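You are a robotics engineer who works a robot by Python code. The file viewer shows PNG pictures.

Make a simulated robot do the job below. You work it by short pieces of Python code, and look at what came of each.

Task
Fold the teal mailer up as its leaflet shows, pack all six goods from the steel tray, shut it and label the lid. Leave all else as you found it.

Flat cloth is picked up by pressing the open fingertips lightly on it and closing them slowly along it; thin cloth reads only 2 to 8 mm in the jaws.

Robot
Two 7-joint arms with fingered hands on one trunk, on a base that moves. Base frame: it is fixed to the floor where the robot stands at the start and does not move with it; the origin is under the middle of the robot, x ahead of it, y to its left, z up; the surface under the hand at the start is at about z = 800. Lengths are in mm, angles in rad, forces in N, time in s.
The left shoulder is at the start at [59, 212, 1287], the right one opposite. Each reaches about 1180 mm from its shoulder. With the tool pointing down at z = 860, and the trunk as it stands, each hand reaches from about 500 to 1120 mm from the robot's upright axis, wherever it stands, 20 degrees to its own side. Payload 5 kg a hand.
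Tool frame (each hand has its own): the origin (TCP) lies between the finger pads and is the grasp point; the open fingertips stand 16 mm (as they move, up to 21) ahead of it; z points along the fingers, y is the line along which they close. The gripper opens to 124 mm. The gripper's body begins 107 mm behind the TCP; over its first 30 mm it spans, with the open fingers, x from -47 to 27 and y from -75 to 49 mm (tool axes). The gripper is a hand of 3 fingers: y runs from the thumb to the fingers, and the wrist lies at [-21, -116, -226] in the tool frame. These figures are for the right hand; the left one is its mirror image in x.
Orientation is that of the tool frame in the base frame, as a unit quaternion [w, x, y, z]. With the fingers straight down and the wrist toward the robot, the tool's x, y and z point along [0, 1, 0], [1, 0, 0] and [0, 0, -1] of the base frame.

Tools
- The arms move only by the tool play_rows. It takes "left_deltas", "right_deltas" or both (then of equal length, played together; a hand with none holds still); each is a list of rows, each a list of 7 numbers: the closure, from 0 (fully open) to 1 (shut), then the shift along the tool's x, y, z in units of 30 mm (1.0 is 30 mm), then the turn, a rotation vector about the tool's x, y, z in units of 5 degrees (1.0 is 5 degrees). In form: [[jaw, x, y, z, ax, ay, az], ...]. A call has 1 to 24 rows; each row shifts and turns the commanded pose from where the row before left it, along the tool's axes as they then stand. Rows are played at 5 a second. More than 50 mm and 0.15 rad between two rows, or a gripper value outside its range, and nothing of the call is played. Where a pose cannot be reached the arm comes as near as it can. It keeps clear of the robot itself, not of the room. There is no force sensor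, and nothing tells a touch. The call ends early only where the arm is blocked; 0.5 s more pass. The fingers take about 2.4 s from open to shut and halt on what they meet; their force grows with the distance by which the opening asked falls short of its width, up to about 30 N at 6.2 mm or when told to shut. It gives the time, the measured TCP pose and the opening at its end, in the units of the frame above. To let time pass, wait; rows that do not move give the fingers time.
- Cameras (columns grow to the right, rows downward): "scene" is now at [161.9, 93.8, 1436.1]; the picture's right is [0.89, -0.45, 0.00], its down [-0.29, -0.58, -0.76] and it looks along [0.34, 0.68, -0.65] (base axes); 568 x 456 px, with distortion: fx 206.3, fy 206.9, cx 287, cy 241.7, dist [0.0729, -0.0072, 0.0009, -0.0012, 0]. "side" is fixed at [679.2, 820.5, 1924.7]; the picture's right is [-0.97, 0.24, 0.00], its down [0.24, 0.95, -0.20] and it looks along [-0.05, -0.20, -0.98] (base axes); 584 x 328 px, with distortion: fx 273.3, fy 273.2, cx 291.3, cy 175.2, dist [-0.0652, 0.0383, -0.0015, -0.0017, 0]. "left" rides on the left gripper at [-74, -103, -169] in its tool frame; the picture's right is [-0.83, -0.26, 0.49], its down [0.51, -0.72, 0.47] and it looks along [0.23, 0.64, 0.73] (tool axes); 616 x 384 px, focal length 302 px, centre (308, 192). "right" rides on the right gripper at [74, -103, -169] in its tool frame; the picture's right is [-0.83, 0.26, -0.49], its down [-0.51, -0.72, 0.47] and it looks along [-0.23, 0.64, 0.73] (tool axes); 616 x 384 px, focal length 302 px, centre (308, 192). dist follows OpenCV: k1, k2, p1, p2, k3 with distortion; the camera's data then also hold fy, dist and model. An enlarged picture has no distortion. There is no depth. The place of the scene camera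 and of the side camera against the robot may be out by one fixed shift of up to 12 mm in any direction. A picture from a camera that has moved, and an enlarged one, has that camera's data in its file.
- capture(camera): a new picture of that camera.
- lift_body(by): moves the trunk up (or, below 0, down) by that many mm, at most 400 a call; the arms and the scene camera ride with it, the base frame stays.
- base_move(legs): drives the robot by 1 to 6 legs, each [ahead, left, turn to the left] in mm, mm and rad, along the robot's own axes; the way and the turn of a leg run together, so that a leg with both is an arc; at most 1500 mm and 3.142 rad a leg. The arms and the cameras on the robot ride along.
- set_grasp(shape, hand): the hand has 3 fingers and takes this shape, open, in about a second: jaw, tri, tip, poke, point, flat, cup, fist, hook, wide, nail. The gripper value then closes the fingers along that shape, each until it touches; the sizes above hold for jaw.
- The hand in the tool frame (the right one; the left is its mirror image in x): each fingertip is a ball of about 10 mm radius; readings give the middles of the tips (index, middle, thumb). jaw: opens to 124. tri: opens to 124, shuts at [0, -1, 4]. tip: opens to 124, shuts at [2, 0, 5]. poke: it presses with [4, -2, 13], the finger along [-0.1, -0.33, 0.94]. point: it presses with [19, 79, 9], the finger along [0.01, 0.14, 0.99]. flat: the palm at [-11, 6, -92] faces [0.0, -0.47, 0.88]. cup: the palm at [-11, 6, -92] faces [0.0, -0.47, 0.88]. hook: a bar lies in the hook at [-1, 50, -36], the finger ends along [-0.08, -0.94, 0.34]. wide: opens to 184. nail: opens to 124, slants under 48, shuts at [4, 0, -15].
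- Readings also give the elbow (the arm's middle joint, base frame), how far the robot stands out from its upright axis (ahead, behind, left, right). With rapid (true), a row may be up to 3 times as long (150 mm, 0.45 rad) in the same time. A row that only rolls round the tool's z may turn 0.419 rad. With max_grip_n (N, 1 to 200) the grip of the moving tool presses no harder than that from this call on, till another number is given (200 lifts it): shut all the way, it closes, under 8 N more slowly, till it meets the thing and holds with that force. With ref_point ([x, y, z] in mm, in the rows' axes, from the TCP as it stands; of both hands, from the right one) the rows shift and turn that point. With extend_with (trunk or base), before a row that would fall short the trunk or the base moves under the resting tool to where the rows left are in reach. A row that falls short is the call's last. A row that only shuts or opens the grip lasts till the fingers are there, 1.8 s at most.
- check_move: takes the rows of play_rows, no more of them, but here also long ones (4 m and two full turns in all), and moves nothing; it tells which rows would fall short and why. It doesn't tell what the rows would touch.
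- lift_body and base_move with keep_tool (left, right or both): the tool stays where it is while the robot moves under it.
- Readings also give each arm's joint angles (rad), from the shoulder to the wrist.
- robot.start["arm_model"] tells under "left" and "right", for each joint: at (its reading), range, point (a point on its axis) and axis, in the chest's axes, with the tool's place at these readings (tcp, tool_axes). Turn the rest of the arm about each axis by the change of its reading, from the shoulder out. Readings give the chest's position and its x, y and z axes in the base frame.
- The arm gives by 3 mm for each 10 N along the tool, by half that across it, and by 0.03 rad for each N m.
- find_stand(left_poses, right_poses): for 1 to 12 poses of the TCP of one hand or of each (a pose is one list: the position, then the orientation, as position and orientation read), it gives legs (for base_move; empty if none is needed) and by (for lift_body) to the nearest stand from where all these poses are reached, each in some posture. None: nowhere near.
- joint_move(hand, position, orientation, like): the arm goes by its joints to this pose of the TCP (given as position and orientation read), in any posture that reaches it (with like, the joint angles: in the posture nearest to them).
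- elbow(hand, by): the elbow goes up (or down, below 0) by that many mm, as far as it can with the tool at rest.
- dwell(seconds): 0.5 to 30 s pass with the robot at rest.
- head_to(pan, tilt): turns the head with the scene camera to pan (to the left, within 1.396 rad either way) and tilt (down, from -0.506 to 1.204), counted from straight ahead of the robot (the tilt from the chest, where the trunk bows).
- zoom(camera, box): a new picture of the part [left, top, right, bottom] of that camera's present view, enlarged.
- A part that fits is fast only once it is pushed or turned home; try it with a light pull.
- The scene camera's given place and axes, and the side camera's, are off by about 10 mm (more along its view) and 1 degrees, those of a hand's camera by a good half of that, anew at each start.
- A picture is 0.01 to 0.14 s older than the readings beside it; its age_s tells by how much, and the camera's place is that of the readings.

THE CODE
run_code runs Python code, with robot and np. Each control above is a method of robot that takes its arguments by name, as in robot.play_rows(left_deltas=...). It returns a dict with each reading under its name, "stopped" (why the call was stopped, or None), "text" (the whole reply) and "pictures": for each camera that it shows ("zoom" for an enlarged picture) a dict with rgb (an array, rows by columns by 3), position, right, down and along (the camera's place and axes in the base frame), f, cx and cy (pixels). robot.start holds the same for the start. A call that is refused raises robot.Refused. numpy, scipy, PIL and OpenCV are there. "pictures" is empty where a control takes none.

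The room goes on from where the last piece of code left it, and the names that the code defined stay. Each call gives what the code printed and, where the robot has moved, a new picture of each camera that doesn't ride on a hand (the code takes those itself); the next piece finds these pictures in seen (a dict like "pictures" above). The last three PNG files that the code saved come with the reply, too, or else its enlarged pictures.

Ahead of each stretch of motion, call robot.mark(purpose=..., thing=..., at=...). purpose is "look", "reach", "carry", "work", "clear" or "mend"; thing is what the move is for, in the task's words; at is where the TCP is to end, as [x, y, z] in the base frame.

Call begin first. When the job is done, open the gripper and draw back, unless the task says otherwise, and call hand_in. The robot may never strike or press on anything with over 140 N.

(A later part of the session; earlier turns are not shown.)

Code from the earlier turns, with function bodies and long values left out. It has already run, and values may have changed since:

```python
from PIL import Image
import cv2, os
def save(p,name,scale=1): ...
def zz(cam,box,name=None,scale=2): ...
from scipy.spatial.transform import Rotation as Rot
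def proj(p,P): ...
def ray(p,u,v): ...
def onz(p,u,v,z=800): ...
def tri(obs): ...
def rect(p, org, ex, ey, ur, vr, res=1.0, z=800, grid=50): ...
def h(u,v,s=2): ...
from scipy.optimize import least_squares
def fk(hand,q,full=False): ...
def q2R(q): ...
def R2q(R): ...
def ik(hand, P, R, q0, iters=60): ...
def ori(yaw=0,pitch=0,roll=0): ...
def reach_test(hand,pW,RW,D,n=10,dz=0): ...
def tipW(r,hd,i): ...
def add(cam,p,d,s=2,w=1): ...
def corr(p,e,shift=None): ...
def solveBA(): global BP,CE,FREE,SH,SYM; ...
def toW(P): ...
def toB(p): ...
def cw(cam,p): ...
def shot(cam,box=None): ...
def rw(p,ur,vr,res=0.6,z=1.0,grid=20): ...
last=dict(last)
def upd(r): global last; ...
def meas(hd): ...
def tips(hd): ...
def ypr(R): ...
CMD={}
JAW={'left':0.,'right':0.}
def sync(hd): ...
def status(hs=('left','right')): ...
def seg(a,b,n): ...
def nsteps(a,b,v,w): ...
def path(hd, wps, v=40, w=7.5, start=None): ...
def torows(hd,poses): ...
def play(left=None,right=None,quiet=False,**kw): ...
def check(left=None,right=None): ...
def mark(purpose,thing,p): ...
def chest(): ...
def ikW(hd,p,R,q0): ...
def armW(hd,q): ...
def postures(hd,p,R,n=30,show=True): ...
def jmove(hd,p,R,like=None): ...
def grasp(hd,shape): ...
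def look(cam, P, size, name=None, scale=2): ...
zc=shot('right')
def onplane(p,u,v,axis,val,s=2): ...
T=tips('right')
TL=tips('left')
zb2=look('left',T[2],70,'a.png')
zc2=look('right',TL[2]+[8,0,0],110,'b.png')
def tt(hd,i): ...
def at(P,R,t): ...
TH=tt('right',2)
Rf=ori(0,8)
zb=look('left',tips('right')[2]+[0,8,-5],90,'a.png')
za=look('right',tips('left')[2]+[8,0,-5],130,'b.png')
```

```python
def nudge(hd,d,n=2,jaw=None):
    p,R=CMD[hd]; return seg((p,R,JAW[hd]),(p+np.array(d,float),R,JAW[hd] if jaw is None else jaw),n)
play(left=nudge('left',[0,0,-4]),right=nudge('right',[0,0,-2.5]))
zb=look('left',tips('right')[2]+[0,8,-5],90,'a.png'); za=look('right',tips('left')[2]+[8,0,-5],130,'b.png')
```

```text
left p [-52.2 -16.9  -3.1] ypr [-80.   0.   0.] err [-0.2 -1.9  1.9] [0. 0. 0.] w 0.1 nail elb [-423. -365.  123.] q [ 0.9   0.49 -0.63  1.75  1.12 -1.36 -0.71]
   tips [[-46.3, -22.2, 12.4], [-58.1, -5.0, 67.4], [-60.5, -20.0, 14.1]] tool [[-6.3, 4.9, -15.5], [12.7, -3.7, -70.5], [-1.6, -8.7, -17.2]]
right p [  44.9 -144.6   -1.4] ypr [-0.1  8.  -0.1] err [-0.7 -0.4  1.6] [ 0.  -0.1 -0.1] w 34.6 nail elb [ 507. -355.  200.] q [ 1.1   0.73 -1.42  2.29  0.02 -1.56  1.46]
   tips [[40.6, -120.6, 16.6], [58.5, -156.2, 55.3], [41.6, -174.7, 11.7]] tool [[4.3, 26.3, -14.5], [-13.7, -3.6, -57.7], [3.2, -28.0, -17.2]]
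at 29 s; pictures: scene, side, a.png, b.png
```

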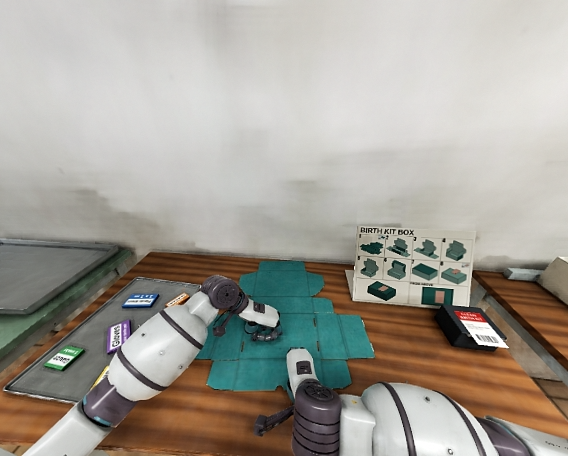

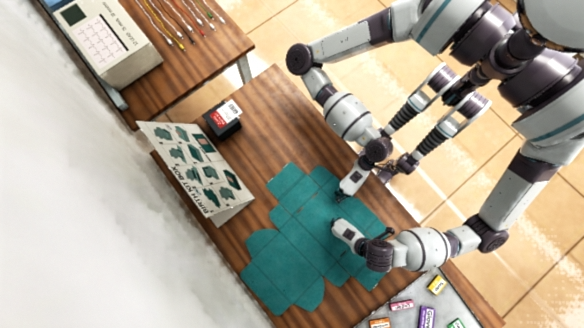

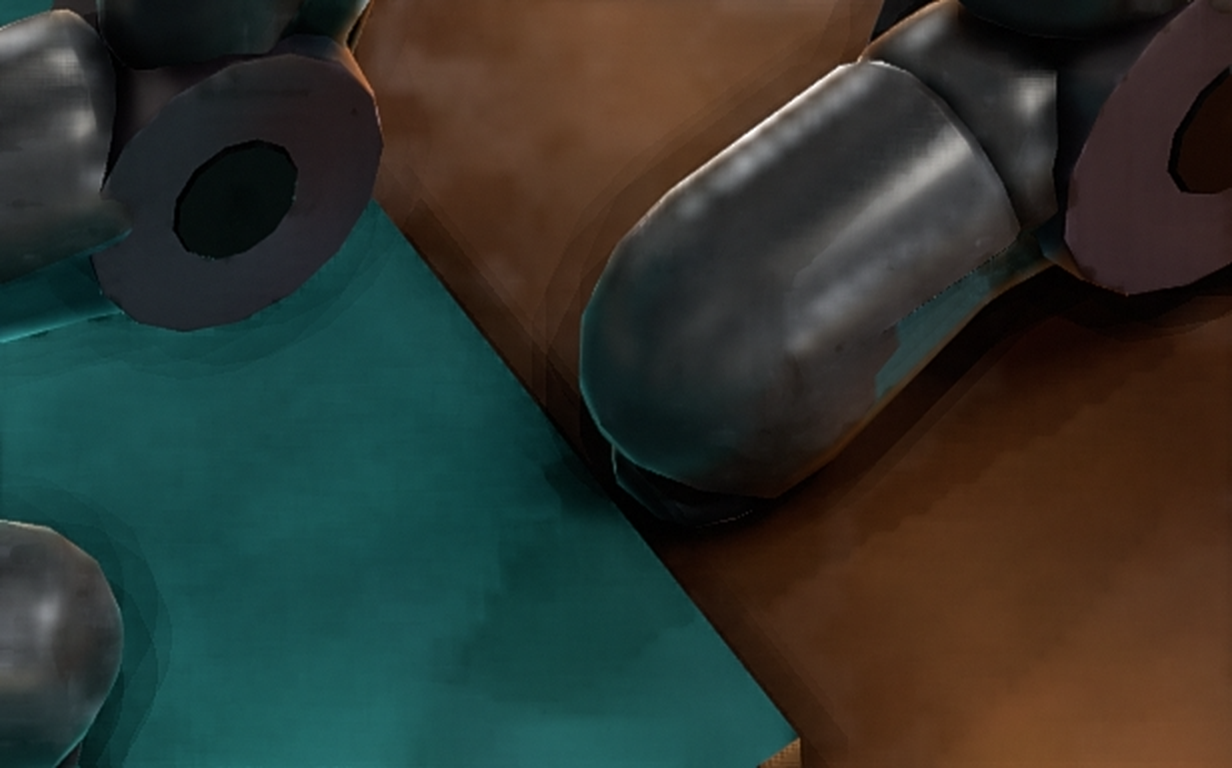

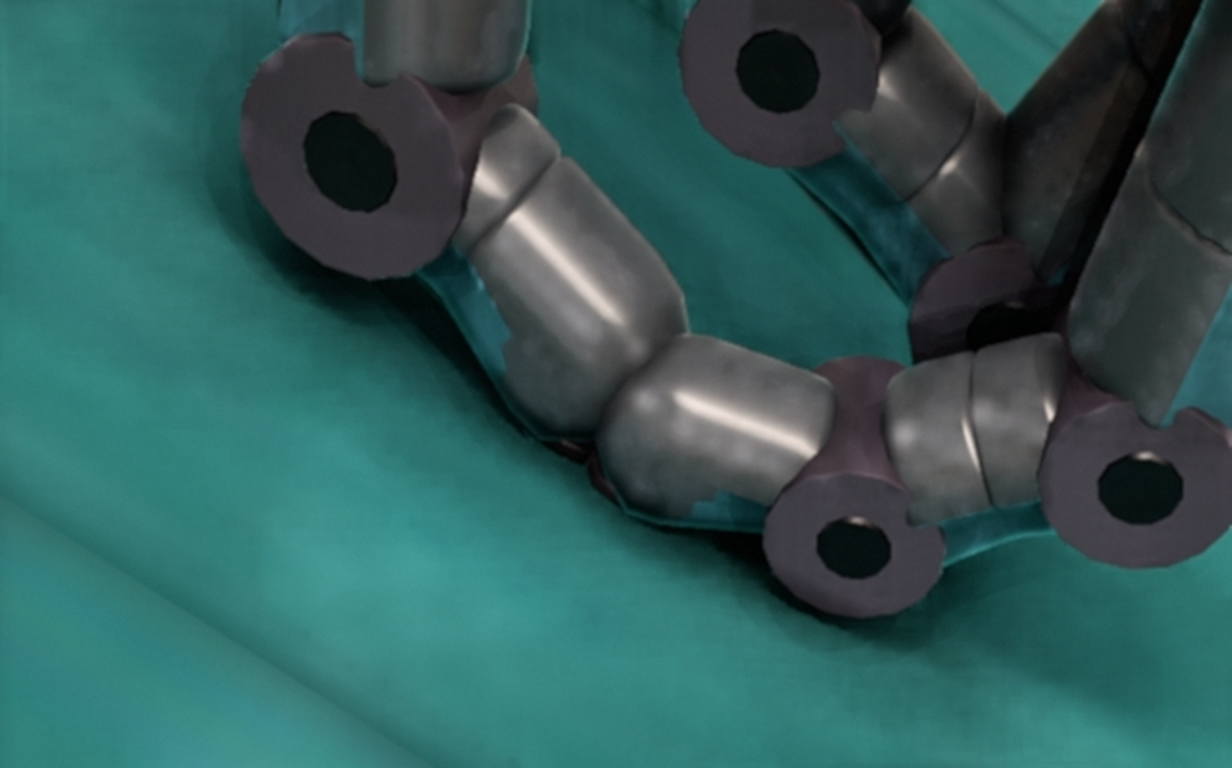

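```python
mark('work','front wall of the mailer',CMD['right'][0]+[0,12,0])
play(left=nudge('left',[0,0,-3],2),right=nudge('right',[0,0,0],1)+nudge('right',[0,12,0],5))
zb=look('left',tips('right')[2]+[0,8,-5],90,'a.png'); za=look('right',[20,-162,0],200,'b.png')
```

```text
left p [-52.1 -16.7  -3.3] ypr [-80.    0.3   0. ] err [-0.1 -1.7  4.7] [ 0.1 -0.2  0. ] w 0.1 nail elb [-417. -369.  124.] q [ 0.9   0.49 -0.62  1.75  1.12 -1.36 -0.71]
   tips [[-46.3, -22.1, 12.2], [-58.3, -4.9, 67.2], [-60.5, -19.8, 13.9]] tool [[-6.3, 4.9, -15.5], [12.7, -3.7, -70.5], [-1.6, -8.7, -17.2]]
right p [  45.3 -134.8   -0.9] ypr [-0.1  7.8 -0.2] err [-0.3 -2.5  2.1] [-0.2 -0.1 -0.1] w 35.3 nail elb [ 505. -349.  202.] q [ 1.12  0.73 -1.43  2.27  0.04 -1.54  1.46]
   tips [[41.0, -110.6, 17.0], [58.8, -146.1, 55.8], [43.2, -166.1, 10.9]] tool [[4.3, 26.3, -14.5], [-13.7, -3.6, -57.7], [2.0, -29.5, -15.9]]
at 35 s; pictures: scene, side, a.png, b.png
```

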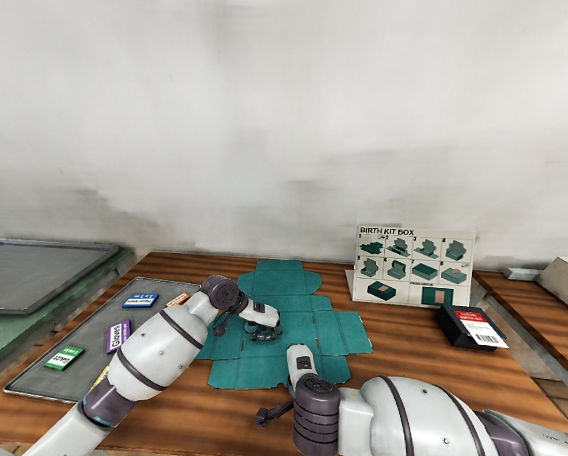

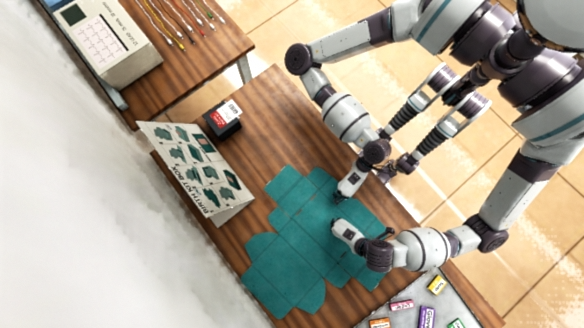

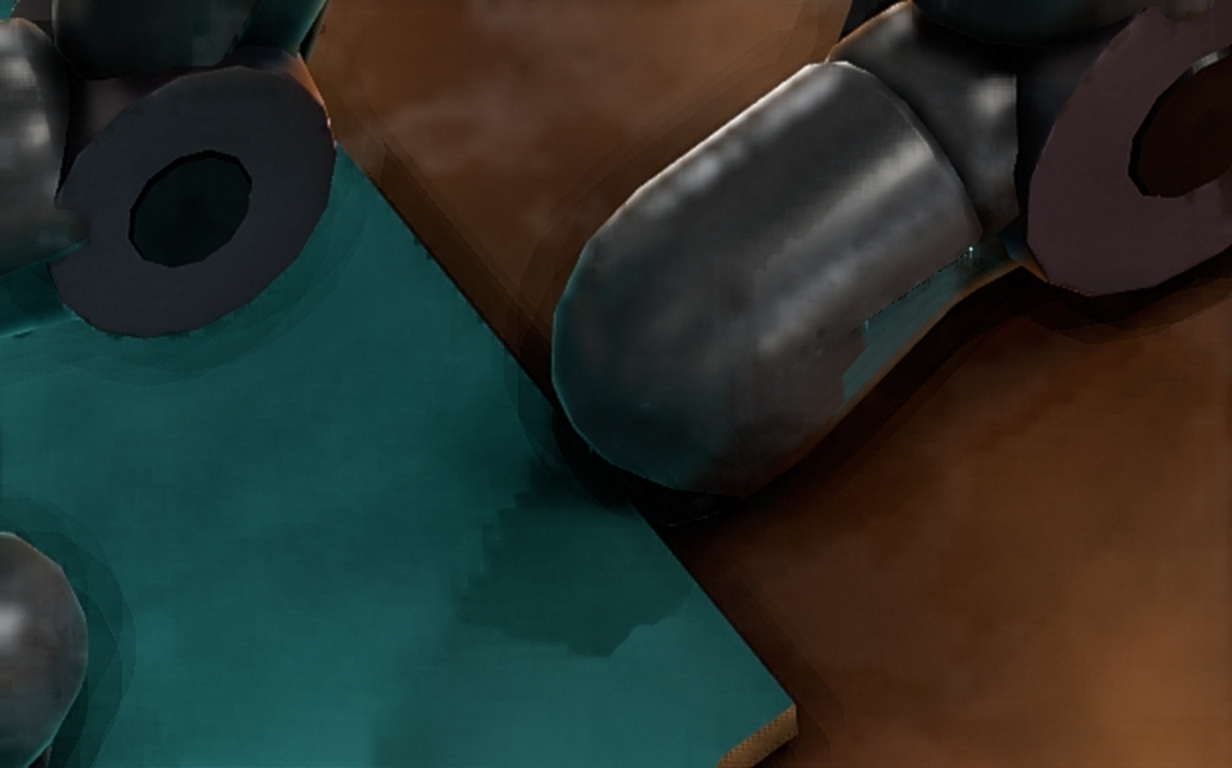

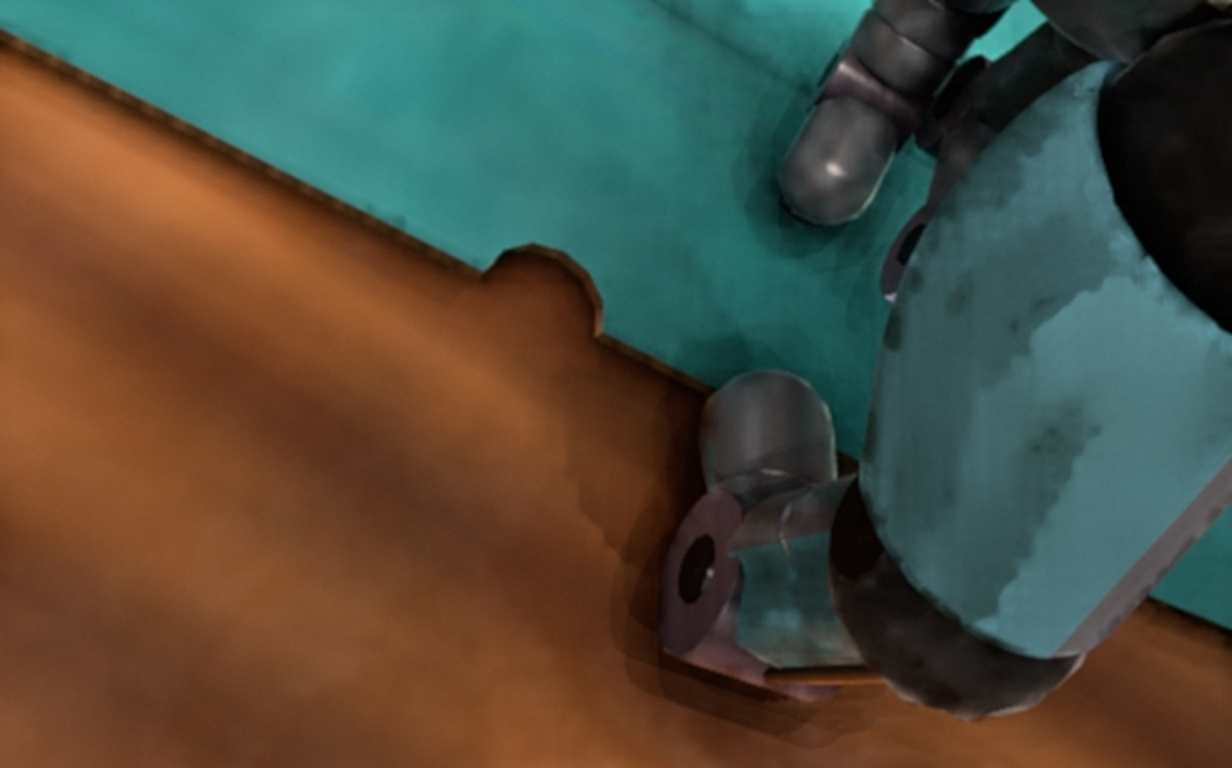

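```python
def mir(pl): return [(-a,b) for a,b in pl]
ear=[(124.5,84.5),(198,84.5),(202,89),(202,144),(178,157),(124.5,160.5)]
dust=[(117,165),(125,165),(140,170),(160,187),(175,208),(189,233),(189,290),(117,316)]
PAN={'base':(None,None,None,[(-128.5,-81),(128.5,-81),(128.5,81),(-128.5,81)]),
'F':('base',(0,-81),(-1,0),[(-125,-81),(125,-81),(125,-162),(11,-162),(8,-154),(0,-151),(-8,-154),(-11,-162),(-125,-162)]),
'B':('base',(0,81),(1,0),[(-125,81),(125,81),(125,163),(-125,163)]),
'lid':('B',(0,163),(1,0),[(-117,163),(117,163),(117,322.5),(-117,322.5)]),
'tuck':('lid',(0,322.5),(1,0),[(-113,322.5),(113,322.5),(113,378),(107,392),(93,398),(-93,398),(-107,392),(-113,378)])}
for s,sg in(('R',1),('L',-1)):
    m=(lambda x:x) if sg>0 else mir
    PAN['eF'+s]=('F',(124.5*sg,0),(0,-sg),m([(a,-b) for a,b in ear]))
    PAN['eB'+s]=('B',(124.5*sg,0),(0,-sg),m(ear))
    PAN['d'+s]=('lid',(117*sg,0),(0,-sg),m(dust))
    PAN['S'+s]=('base',(128.5*sg,0),(0,-sg),m([(128.5,-82),(209.5,-83),(209.5,83),(128.5,82)]))
    PAN['sp'+s]=('S'+s,(209.5*sg,0),(0,-sg),m([(209.5,-78.5),(217,-78.5),(217,78.5),(209.5,78.5)]))
    PAN['I'+s]=('sp'+s,(217*sg,0),(0,-sg),m([(217,-78.5),(295,-76),(295,-58),(298,-56),(298,-30),(295,-28),(295,28),(298,30),(298,56),(295,58),(295,76),(217,78.5)]))
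BX={k:0. for k in PAN if k!='base'}; BX.update(x=0.,y=0.,yaw=0.)
def frames(s):
    F={'base':(Rot.from_euler('z',s['yaw'],degrees=True).as_matrix(),np.array([s['x'],s['y'],1.0+s.get('z',0)]))}
    if s.get('rx') or s.get('ry'): F['base']=(F['base'][0]@Rot.from_euler('xy',[s.get('rx',0),s.get('ry',0)],degrees=True).as_matrix(),F['base'][1])
    for k,(par,o,a,pl) in PAN.items():
        if par is None: continue
        Rp,tp=F[par]; o=np.array([*o,0.]); Rh=Rot.from_rotvec(np.radians(s[k])*np.array([*a,0.])).as_matrix()
        F[k]=(Rp@Rh,Rp@(o-Rh@o)+tp)
    return F
def pt(k,u,v,n=0,s=None):
    R,t=frames(s or BX)[k]; return R@np.array([u,v,n],float)+t
def bw(p): return pt('base',p[0],p[1],p[2]-1)
def overlay(p,name=None,s=None,scale=2,col=(255,255,0),only=None,showtips=True):
    im=np.array(Image.fromarray(p['rgb']).resize((p['rgb'].shape[1]*scale,p['rgb'].shape[0]*scale),Image.LANCZOS))
    F=frames(s or BX)
    for k,(par,o,a,pl) in PAN.items():
        if only and k not in only: continue
        R,t=F[k]; P=np.array([[*q,0.] for q in pl])@R.T+t
        for a_,b_ in zip(P,np.roll(P,-1,0)):
            n=max(2,int(np.linalg.norm(b_-a_)/4)); Q=a_+(b_-a_)*np.linspace(0,1,n)[:,None]
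            Q=Q[(Q-p['position'])@p['along']>20]
            if len(Q)==0: continue
            for x,y in (proj(p,Q)+.5)*scale-.5:
                if 0<=x<im.shape[1]-1 and 0<=y<im.shape[0]-1: im[int(y):int(y)+2,int(x):int(x)+2]=col
    if showtips:
        for hd in('left','right'):
            for T in tips(hd):
                if (T-p['position'])@p['along']>20:
                    x,y=(proj(p,T)[0]+.5)*scale-.5
                    if abs(x)<5000 and abs(y)<5000: cv2.drawMarker(im,(int(x),int(y)),(255,0,0),cv2.MARKER_CROSS,9,1)
    if name: Image.fromarray(im).save(name)
    return im
from scipy.ndimage import map_coordinates, gaussian_filter
def tealness(p):
    a=p['rgb'].astype(float)+8; return gaussian_filter((a[...,1]-a[...,0])/(a[...,1]+a[...,0]),0.6)
def fitedges(pics,keys,panels=None,rng=10,it=4,apply=True):
    s=dict(BX); smp=[]
    for k,(par,o,a,pl) in PAN.items():
        if panels and k not in panels: continue
        P=np.array(pl,float); c=P.mean(0)
        for a_,b_ in zip(P,np.roll(P,-1,0)):
            Ln=np.linalg.norm(b_-a_)
            if Ln<14: continue
            nrm=np.array([(b_-a_)[1],-(b_-a_)[0]])/Ln
            if nrm@(a_-c)<0: nrm=-nrm
            for t in np.linspace(0,1,int(Ln/6)+2)[1:-1]: smp.append((k,a_+(b_-a_)*t,nrm,(b_-a_)/Ln))
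    ks=[m[0] for m in smp]; L=np.array([[*m[1],0] for m in smp]); D=np.array([[*m[3],0] for m in smp]); N=np.array([[*m[2],0] for m in smp])
    def world(s,L):
        F=frames(s); Rs=np.array([F[k][0] for k in ks]); ts=np.array([F[k][1] for k in ks]); return np.einsum('nij,nj->ni',Rs,L)+ts
    TE=[tealness(p) for p in pics]
    for i in range(it):
        data=[]; r_=rng if i<2 else max(3,rng/3)
        for p,te in zip(pics,TE):
            X=world(s,L); q=proj(p,X); tg=proj(p,world(s,L+D))-q; tg/=np.linalg.norm(tg,axis=1)[:,None]; nn=np.c_[tg[:,1],-tg[:,0]]
            sg=np.sign(((proj(p,world(s,L+N))-q)*nn).sum(1)); nn*=sg[:,None]
            sc=p['f']/((X-p['position'])@p['along'])
            ts=np.linspace(-r_,r_,41); G=q[:,None]+nn[:,None]*(ts[None,:,None]*sc[:,None,None])
            val=map_coordinates(te,[G[...,1],G[...,0]],order=1,cval=np.nan)
            ok=(sc>0)&(val[:,:4].min(1)>0.15)&(val[:,-4:].max(1)<0.0)&~np.isnan(val).any(1)
            idx=np.where(ok)[0]; tgt=[]
            for j in idx:
                v=val[j]; mid=(v[:4].mean()+v[-4:].mean())/2; m=np.argmax(v<mid); f=(v[m-1]-mid)/(v[m-1]-v[m]); tgt.append(G[j,m-1]+(G[j,m]-G[j,m-1])*f)
            if len(idx): data.append((p,idx,np.array(tgt),nn[idx],sc[idx]))
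        def res(x):
            s2={**s,**dict(zip(keys,x))}; X=world(s2,L)
            return np.concatenate([((proj(p,X[idx])-tgt)*nn).sum(1)/sc for p,idx,tgt,nn,sc in data]+[(x-np.array([BX.get(k,0) for k in keys]))*0.01])
        o=least_squares(res,[s.get(k,0) for k in keys],loss='cauchy',f_scale=0.8); s.update(zip(keys,map(float,o.x)))
    print('fit',{k:round(s[k],1) for k in keys},'n',[len(d[1]) for d in data],'med',np.median(np.abs(o.fun)).round(2))
    if apply: BX.update(s)
    return s
def fitpts(obs,keys,apply=True):
    # obs: (pic,panel,(u,v),(px,py) in the 2x picture)
    def res(x):
        s={**BX,**dict(zip(keys,x))}; out=[]
        for p,k,uv,px in obs:
            X=pt(k,*uv,s=s); out+=list((proj(p,X)[0]-h(*px))*((X-p['position'])@p['along'])/p['f'])
        return np.r_[out,(x-np.array([BX.get(k,0) for k in keys]))*0.005]
    o=least_squares(res,[BX.get(k,0) for k in keys]); s={**BX,**dict(zip(keys,map(float,o.x)))}
    print('fit',{k:round(s[k],1) for k in keys},'res',o.fun[:-len(keys)].round(1))
    if apply: BX.update(s)
    return s
def views():
    global vS,vD
    c=bw([0,70,60]); vS=look('scene',c,760); vD=look('side',bw([0,60,40]),1150)
views(); BX.update(yaw=2,y=2); fitedges([vS,vD],['x','y','yaw'],rng=16)
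overlay(vS,'a.png'); overlay(zb,'b.png'); overlay(vD,'c.png')
print(pt('F',43,-162))
```

```text
fit {'x': -2.4, 'y': 7.8, 'yaw': 2.0} n [260, 306] med 0.54
[  46.31 -152.57    1.  ]
at 39 s; pictures: a.png, b.png, c.png
```

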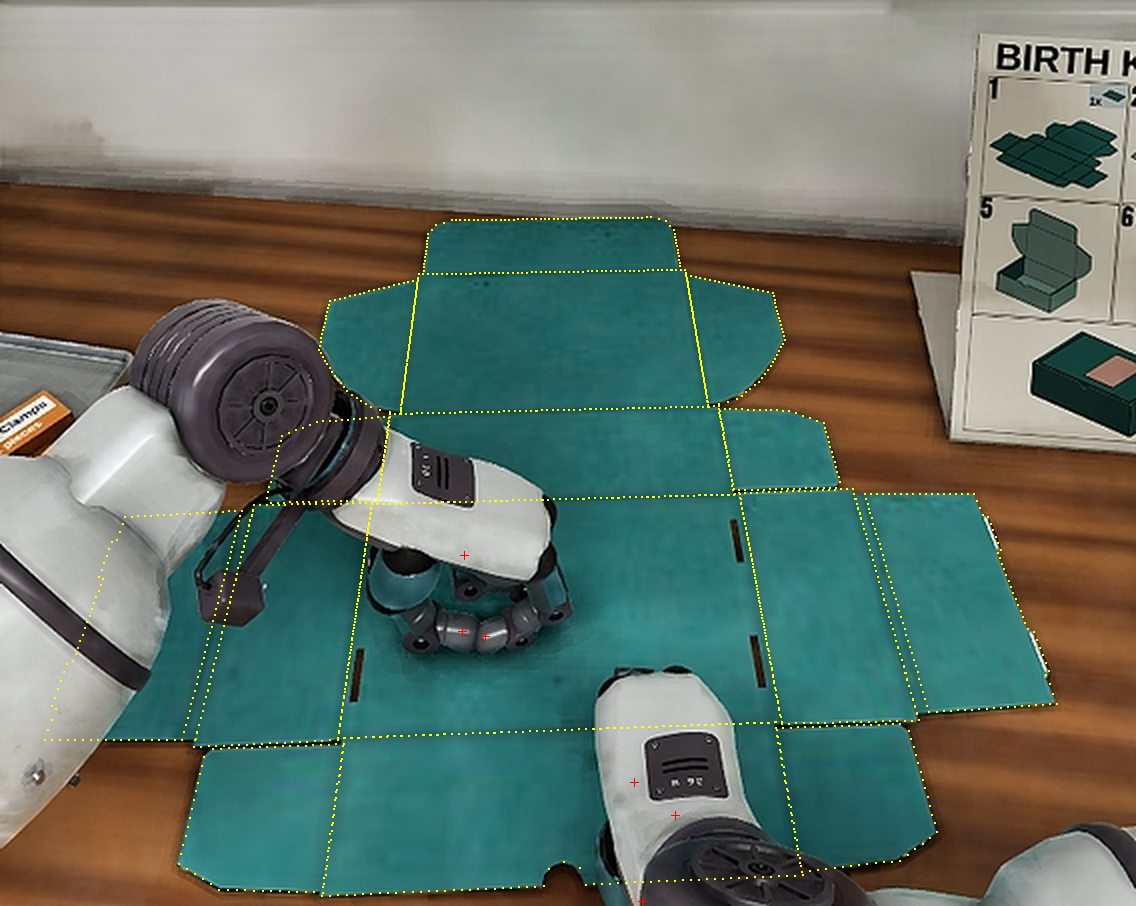

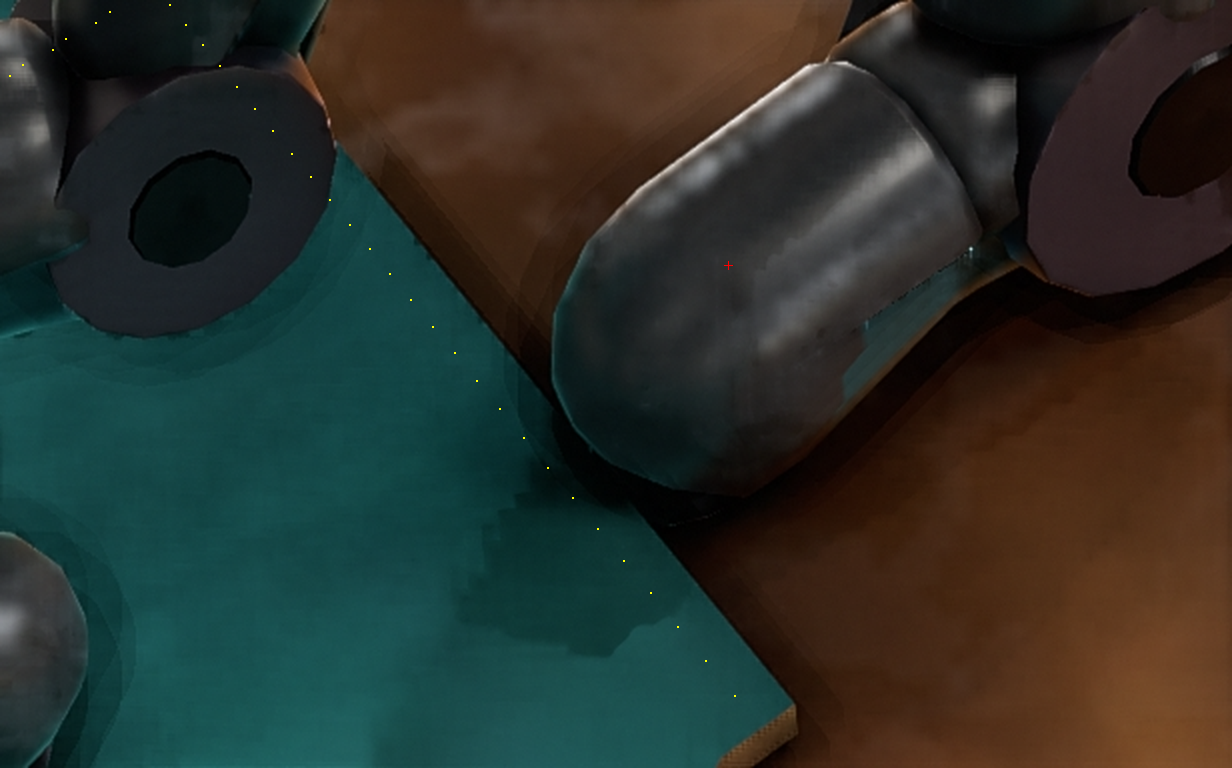

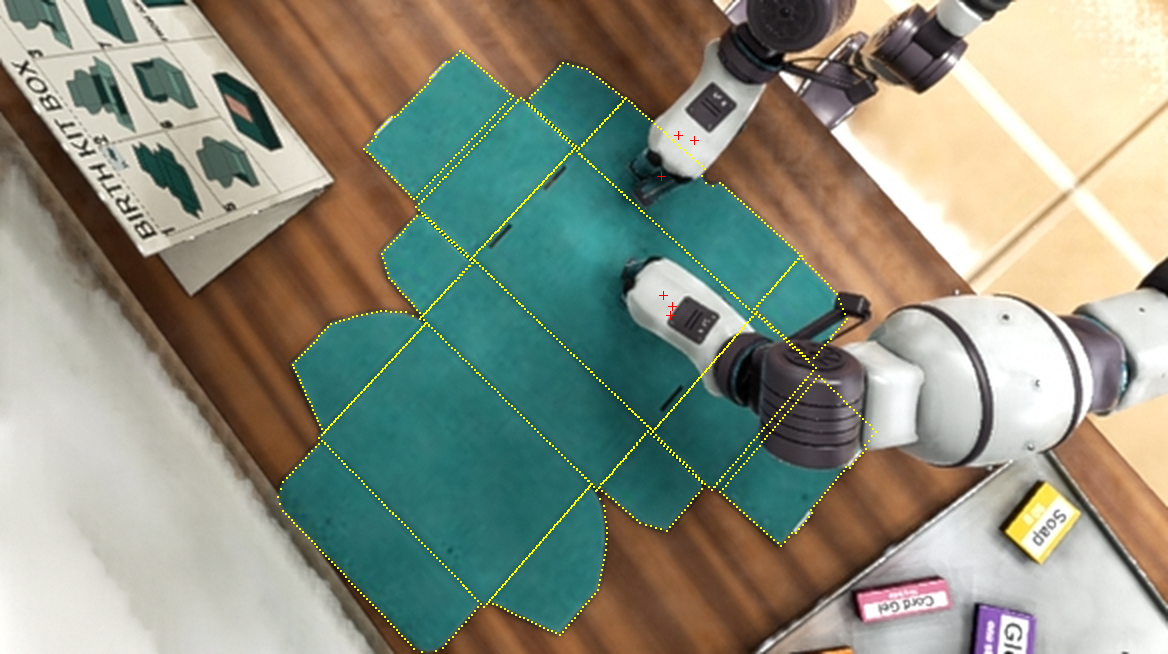

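```python
def bright(p,g=0.5):
    q=dict(p); q['rgb']=(255*(p['rgb']/255.)**g).astype(np.uint8); return q
z1=look('left',[40,-157,2],45); save(bright(z1),'a.png',2)
z2=look('right',[15,-155,2],80); save(bright(z2,0.7),'b.png',2)
z3=look('scene',pt('tuck',90,398),160); save(bright(z3,0.8),'c.png',2)
```

```text
at 45 s; pictures: a.png, b.png, c.png
```

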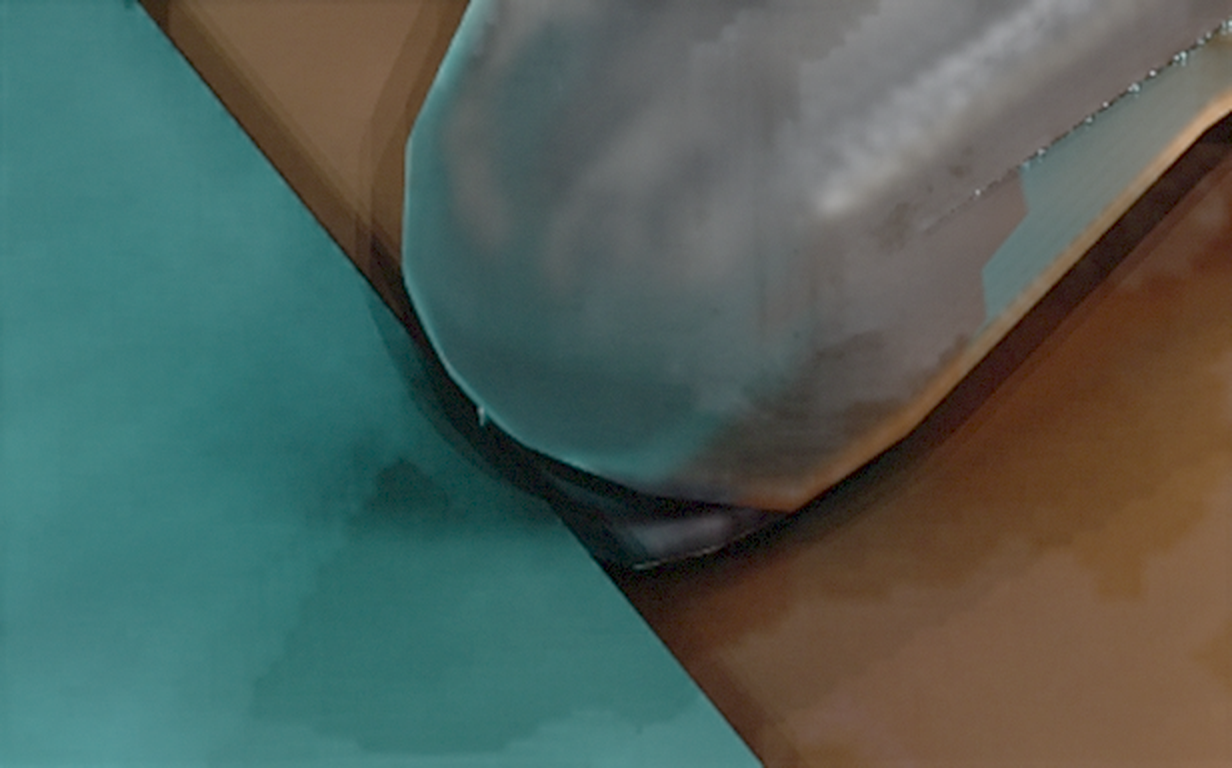

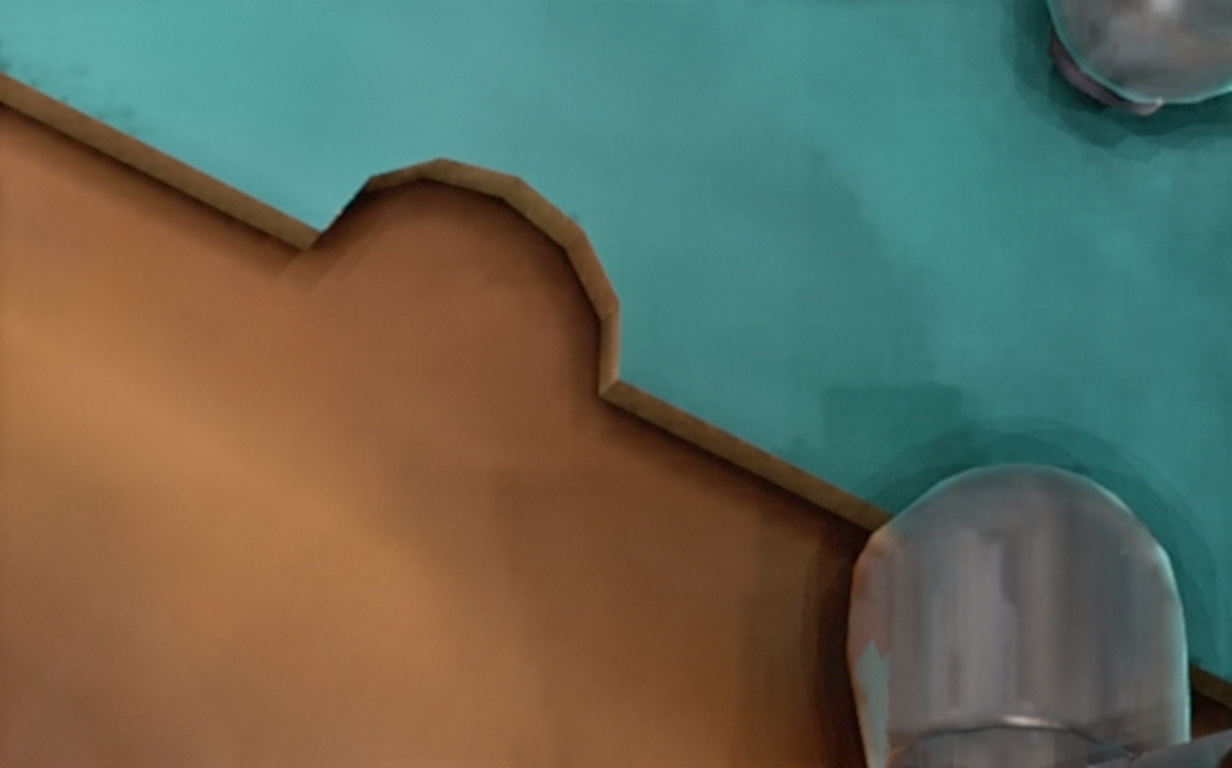

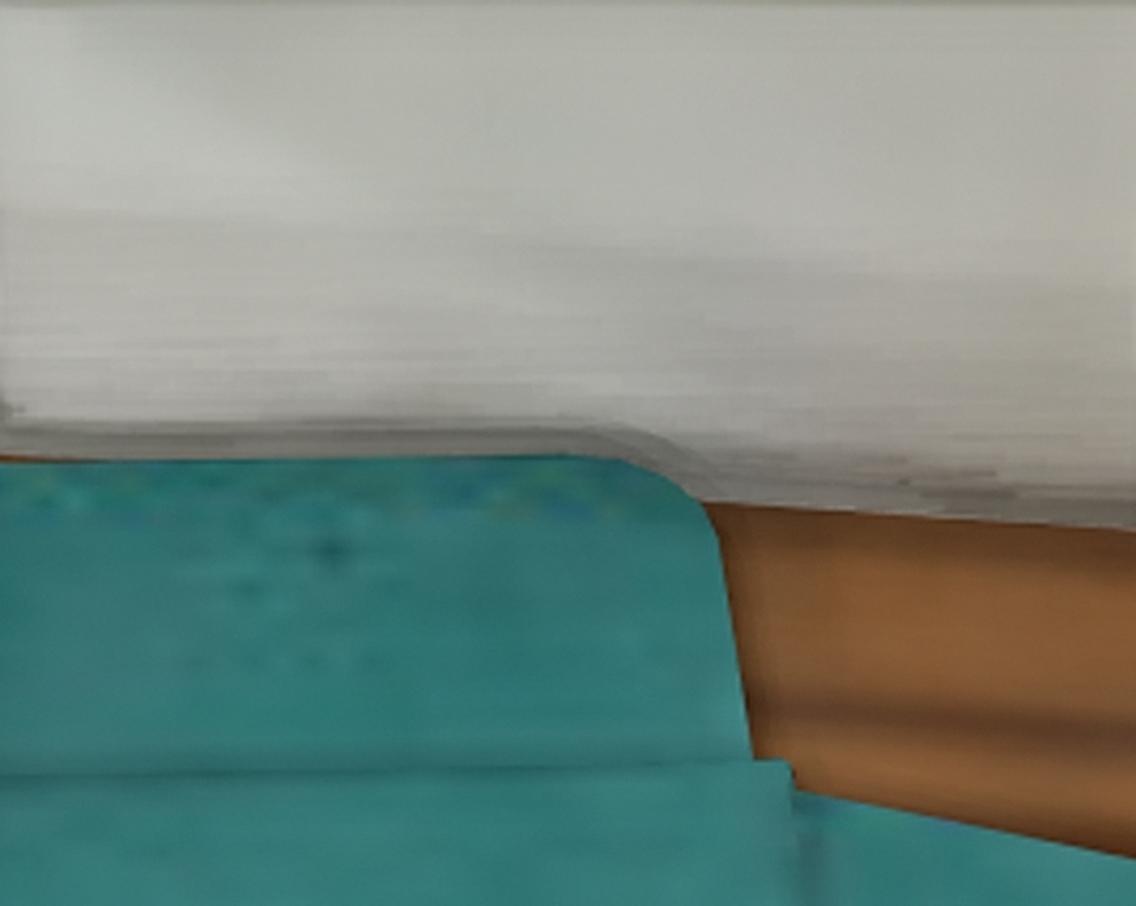

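```python
play(right=path('right',[(CMD['right'][0]+[0,0.3,6],None,None,2),(CMD['right'][0]+[0,2.0,17],None,None,4)]))
status(('left',))
z1=look('left',[40,-150,12],110); save(bright(z1,.7),'a.png',2)
z2=look('right',[15,-150,8],200); save(bright(z2,0.8),'b.png',2)
```

```text
right p [  44.7 -128.8   15.6] ypr [-0.1  8.  -0.1] err [-0.9  1.4  1.6] [ 0.  -0.1 -0.1] w 34.9 nail elb [ 500. -347.  206.] q [ 1.13  0.73 -1.4   2.29  0.06 -1.56  1.44]
   tips [[40.4, -104.8, 33.6], [58.2, -140.5, 72.3], [41.4, -158.9, 27.9]] tool [[4.3, 26.3, -14.5], [-13.7, -3.6, -57.7], [3.2, -28.1, -16.4]]
left p [-52.5 -16.5  -4.3] ypr [-80.    0.3   0. ] err [-0.5 -1.5  3.7] [ 0.1 -0.2  0. ] w 0.1 nail elb [-420. -366.  122.] q [ 0.9   0.49 -0.62  1.75  1.12 -1.36 -0.71]
   tips [[-46.6, -21.9, 11.2], [-58.6, -4.7, 66.2], [-60.8, -19.6, 12.9]] tool [[-6.3, 4.9, -15.5], [12.7, -3.7, -70.5], [-1.6, -8.7, -17.2]]
at 53 s; pictures: scene, side, a.png, b.png
```

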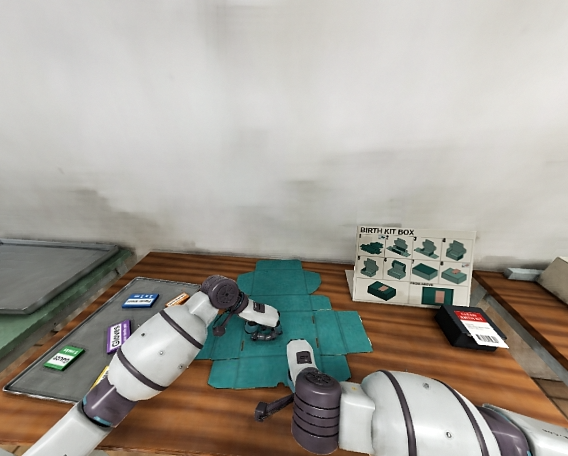

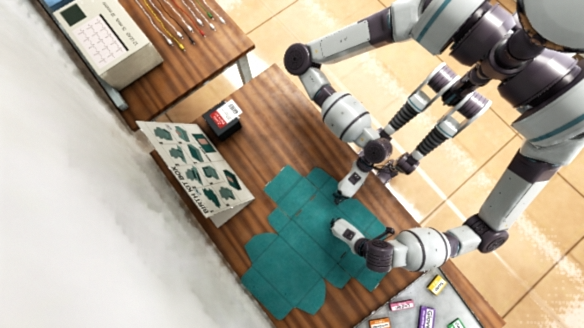

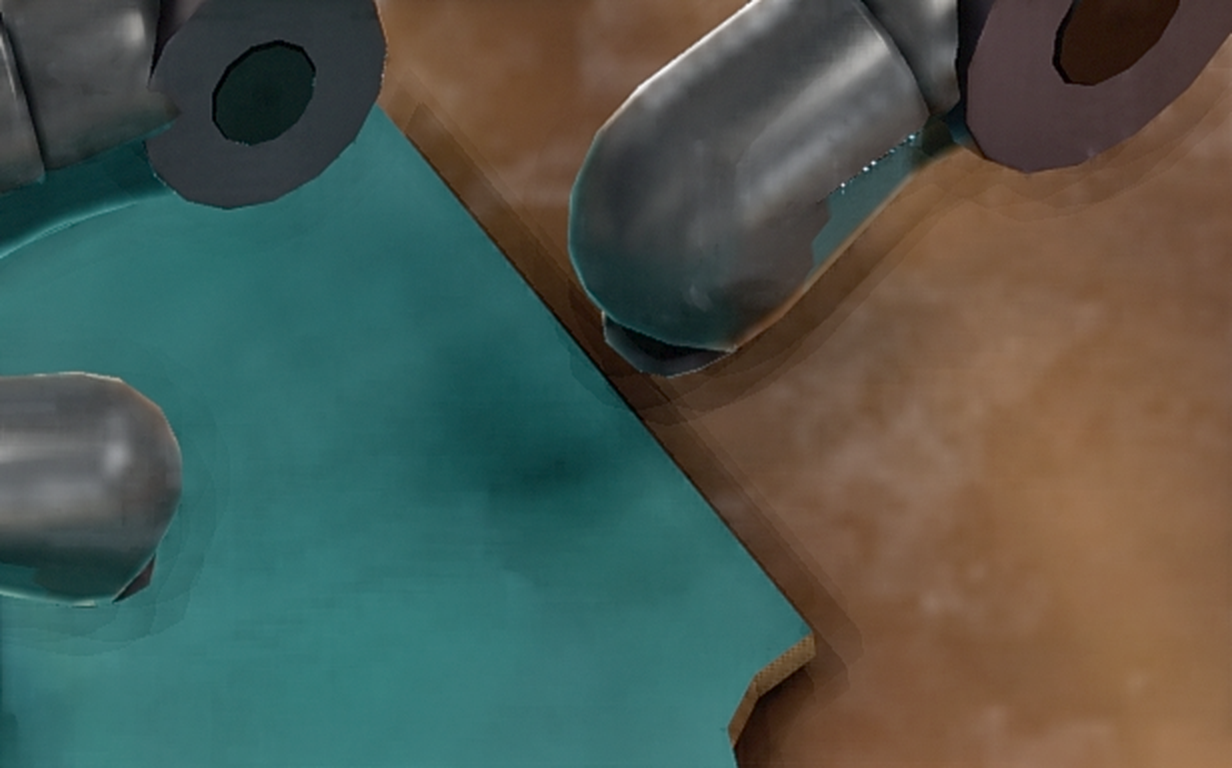

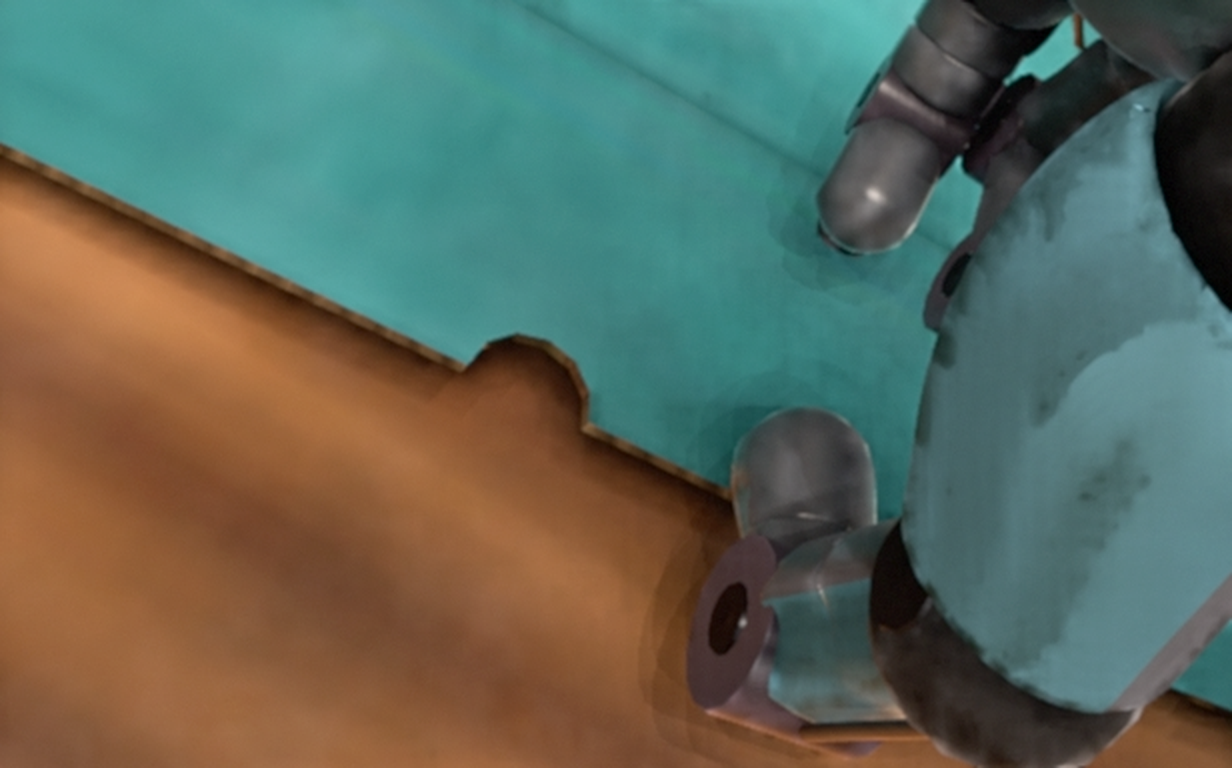

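```python
views(); fitedges([vS,vD],['x','y','yaw','F'],rng=10)
print('now   ',tri([(z1,*h(814,635)),(z2,*h(587,425))]))
print('before',tri([(zb,*h(796,707)),(za,*h(601,334))]))
pl=shot('left'); pr=shot('right')
fitedges([pr],['F'],panels=['F','eFL','eFR'],rng=10,apply=False)
overlay(vS,'a.png'); overlay(pr,'b.png'); overlay(pl,'c.png')
```

```text
fit {'x': -2.4, 'y': 8.0, 'yaw': 2.0, 'F': -0.6} n [218, 303] med 0.31
now    (array([  14.48, -154.63,   -0.18]), [0.6975740826716358, 0.6975740826716107])
before (array([  13.69, -156.17,   -0.07]), [1.437867215294536, 1.437867215294568])
fit {'F': -1.2} n [44] med 0.33
at 59 s; pictures: a.png, b.png, c.png
```

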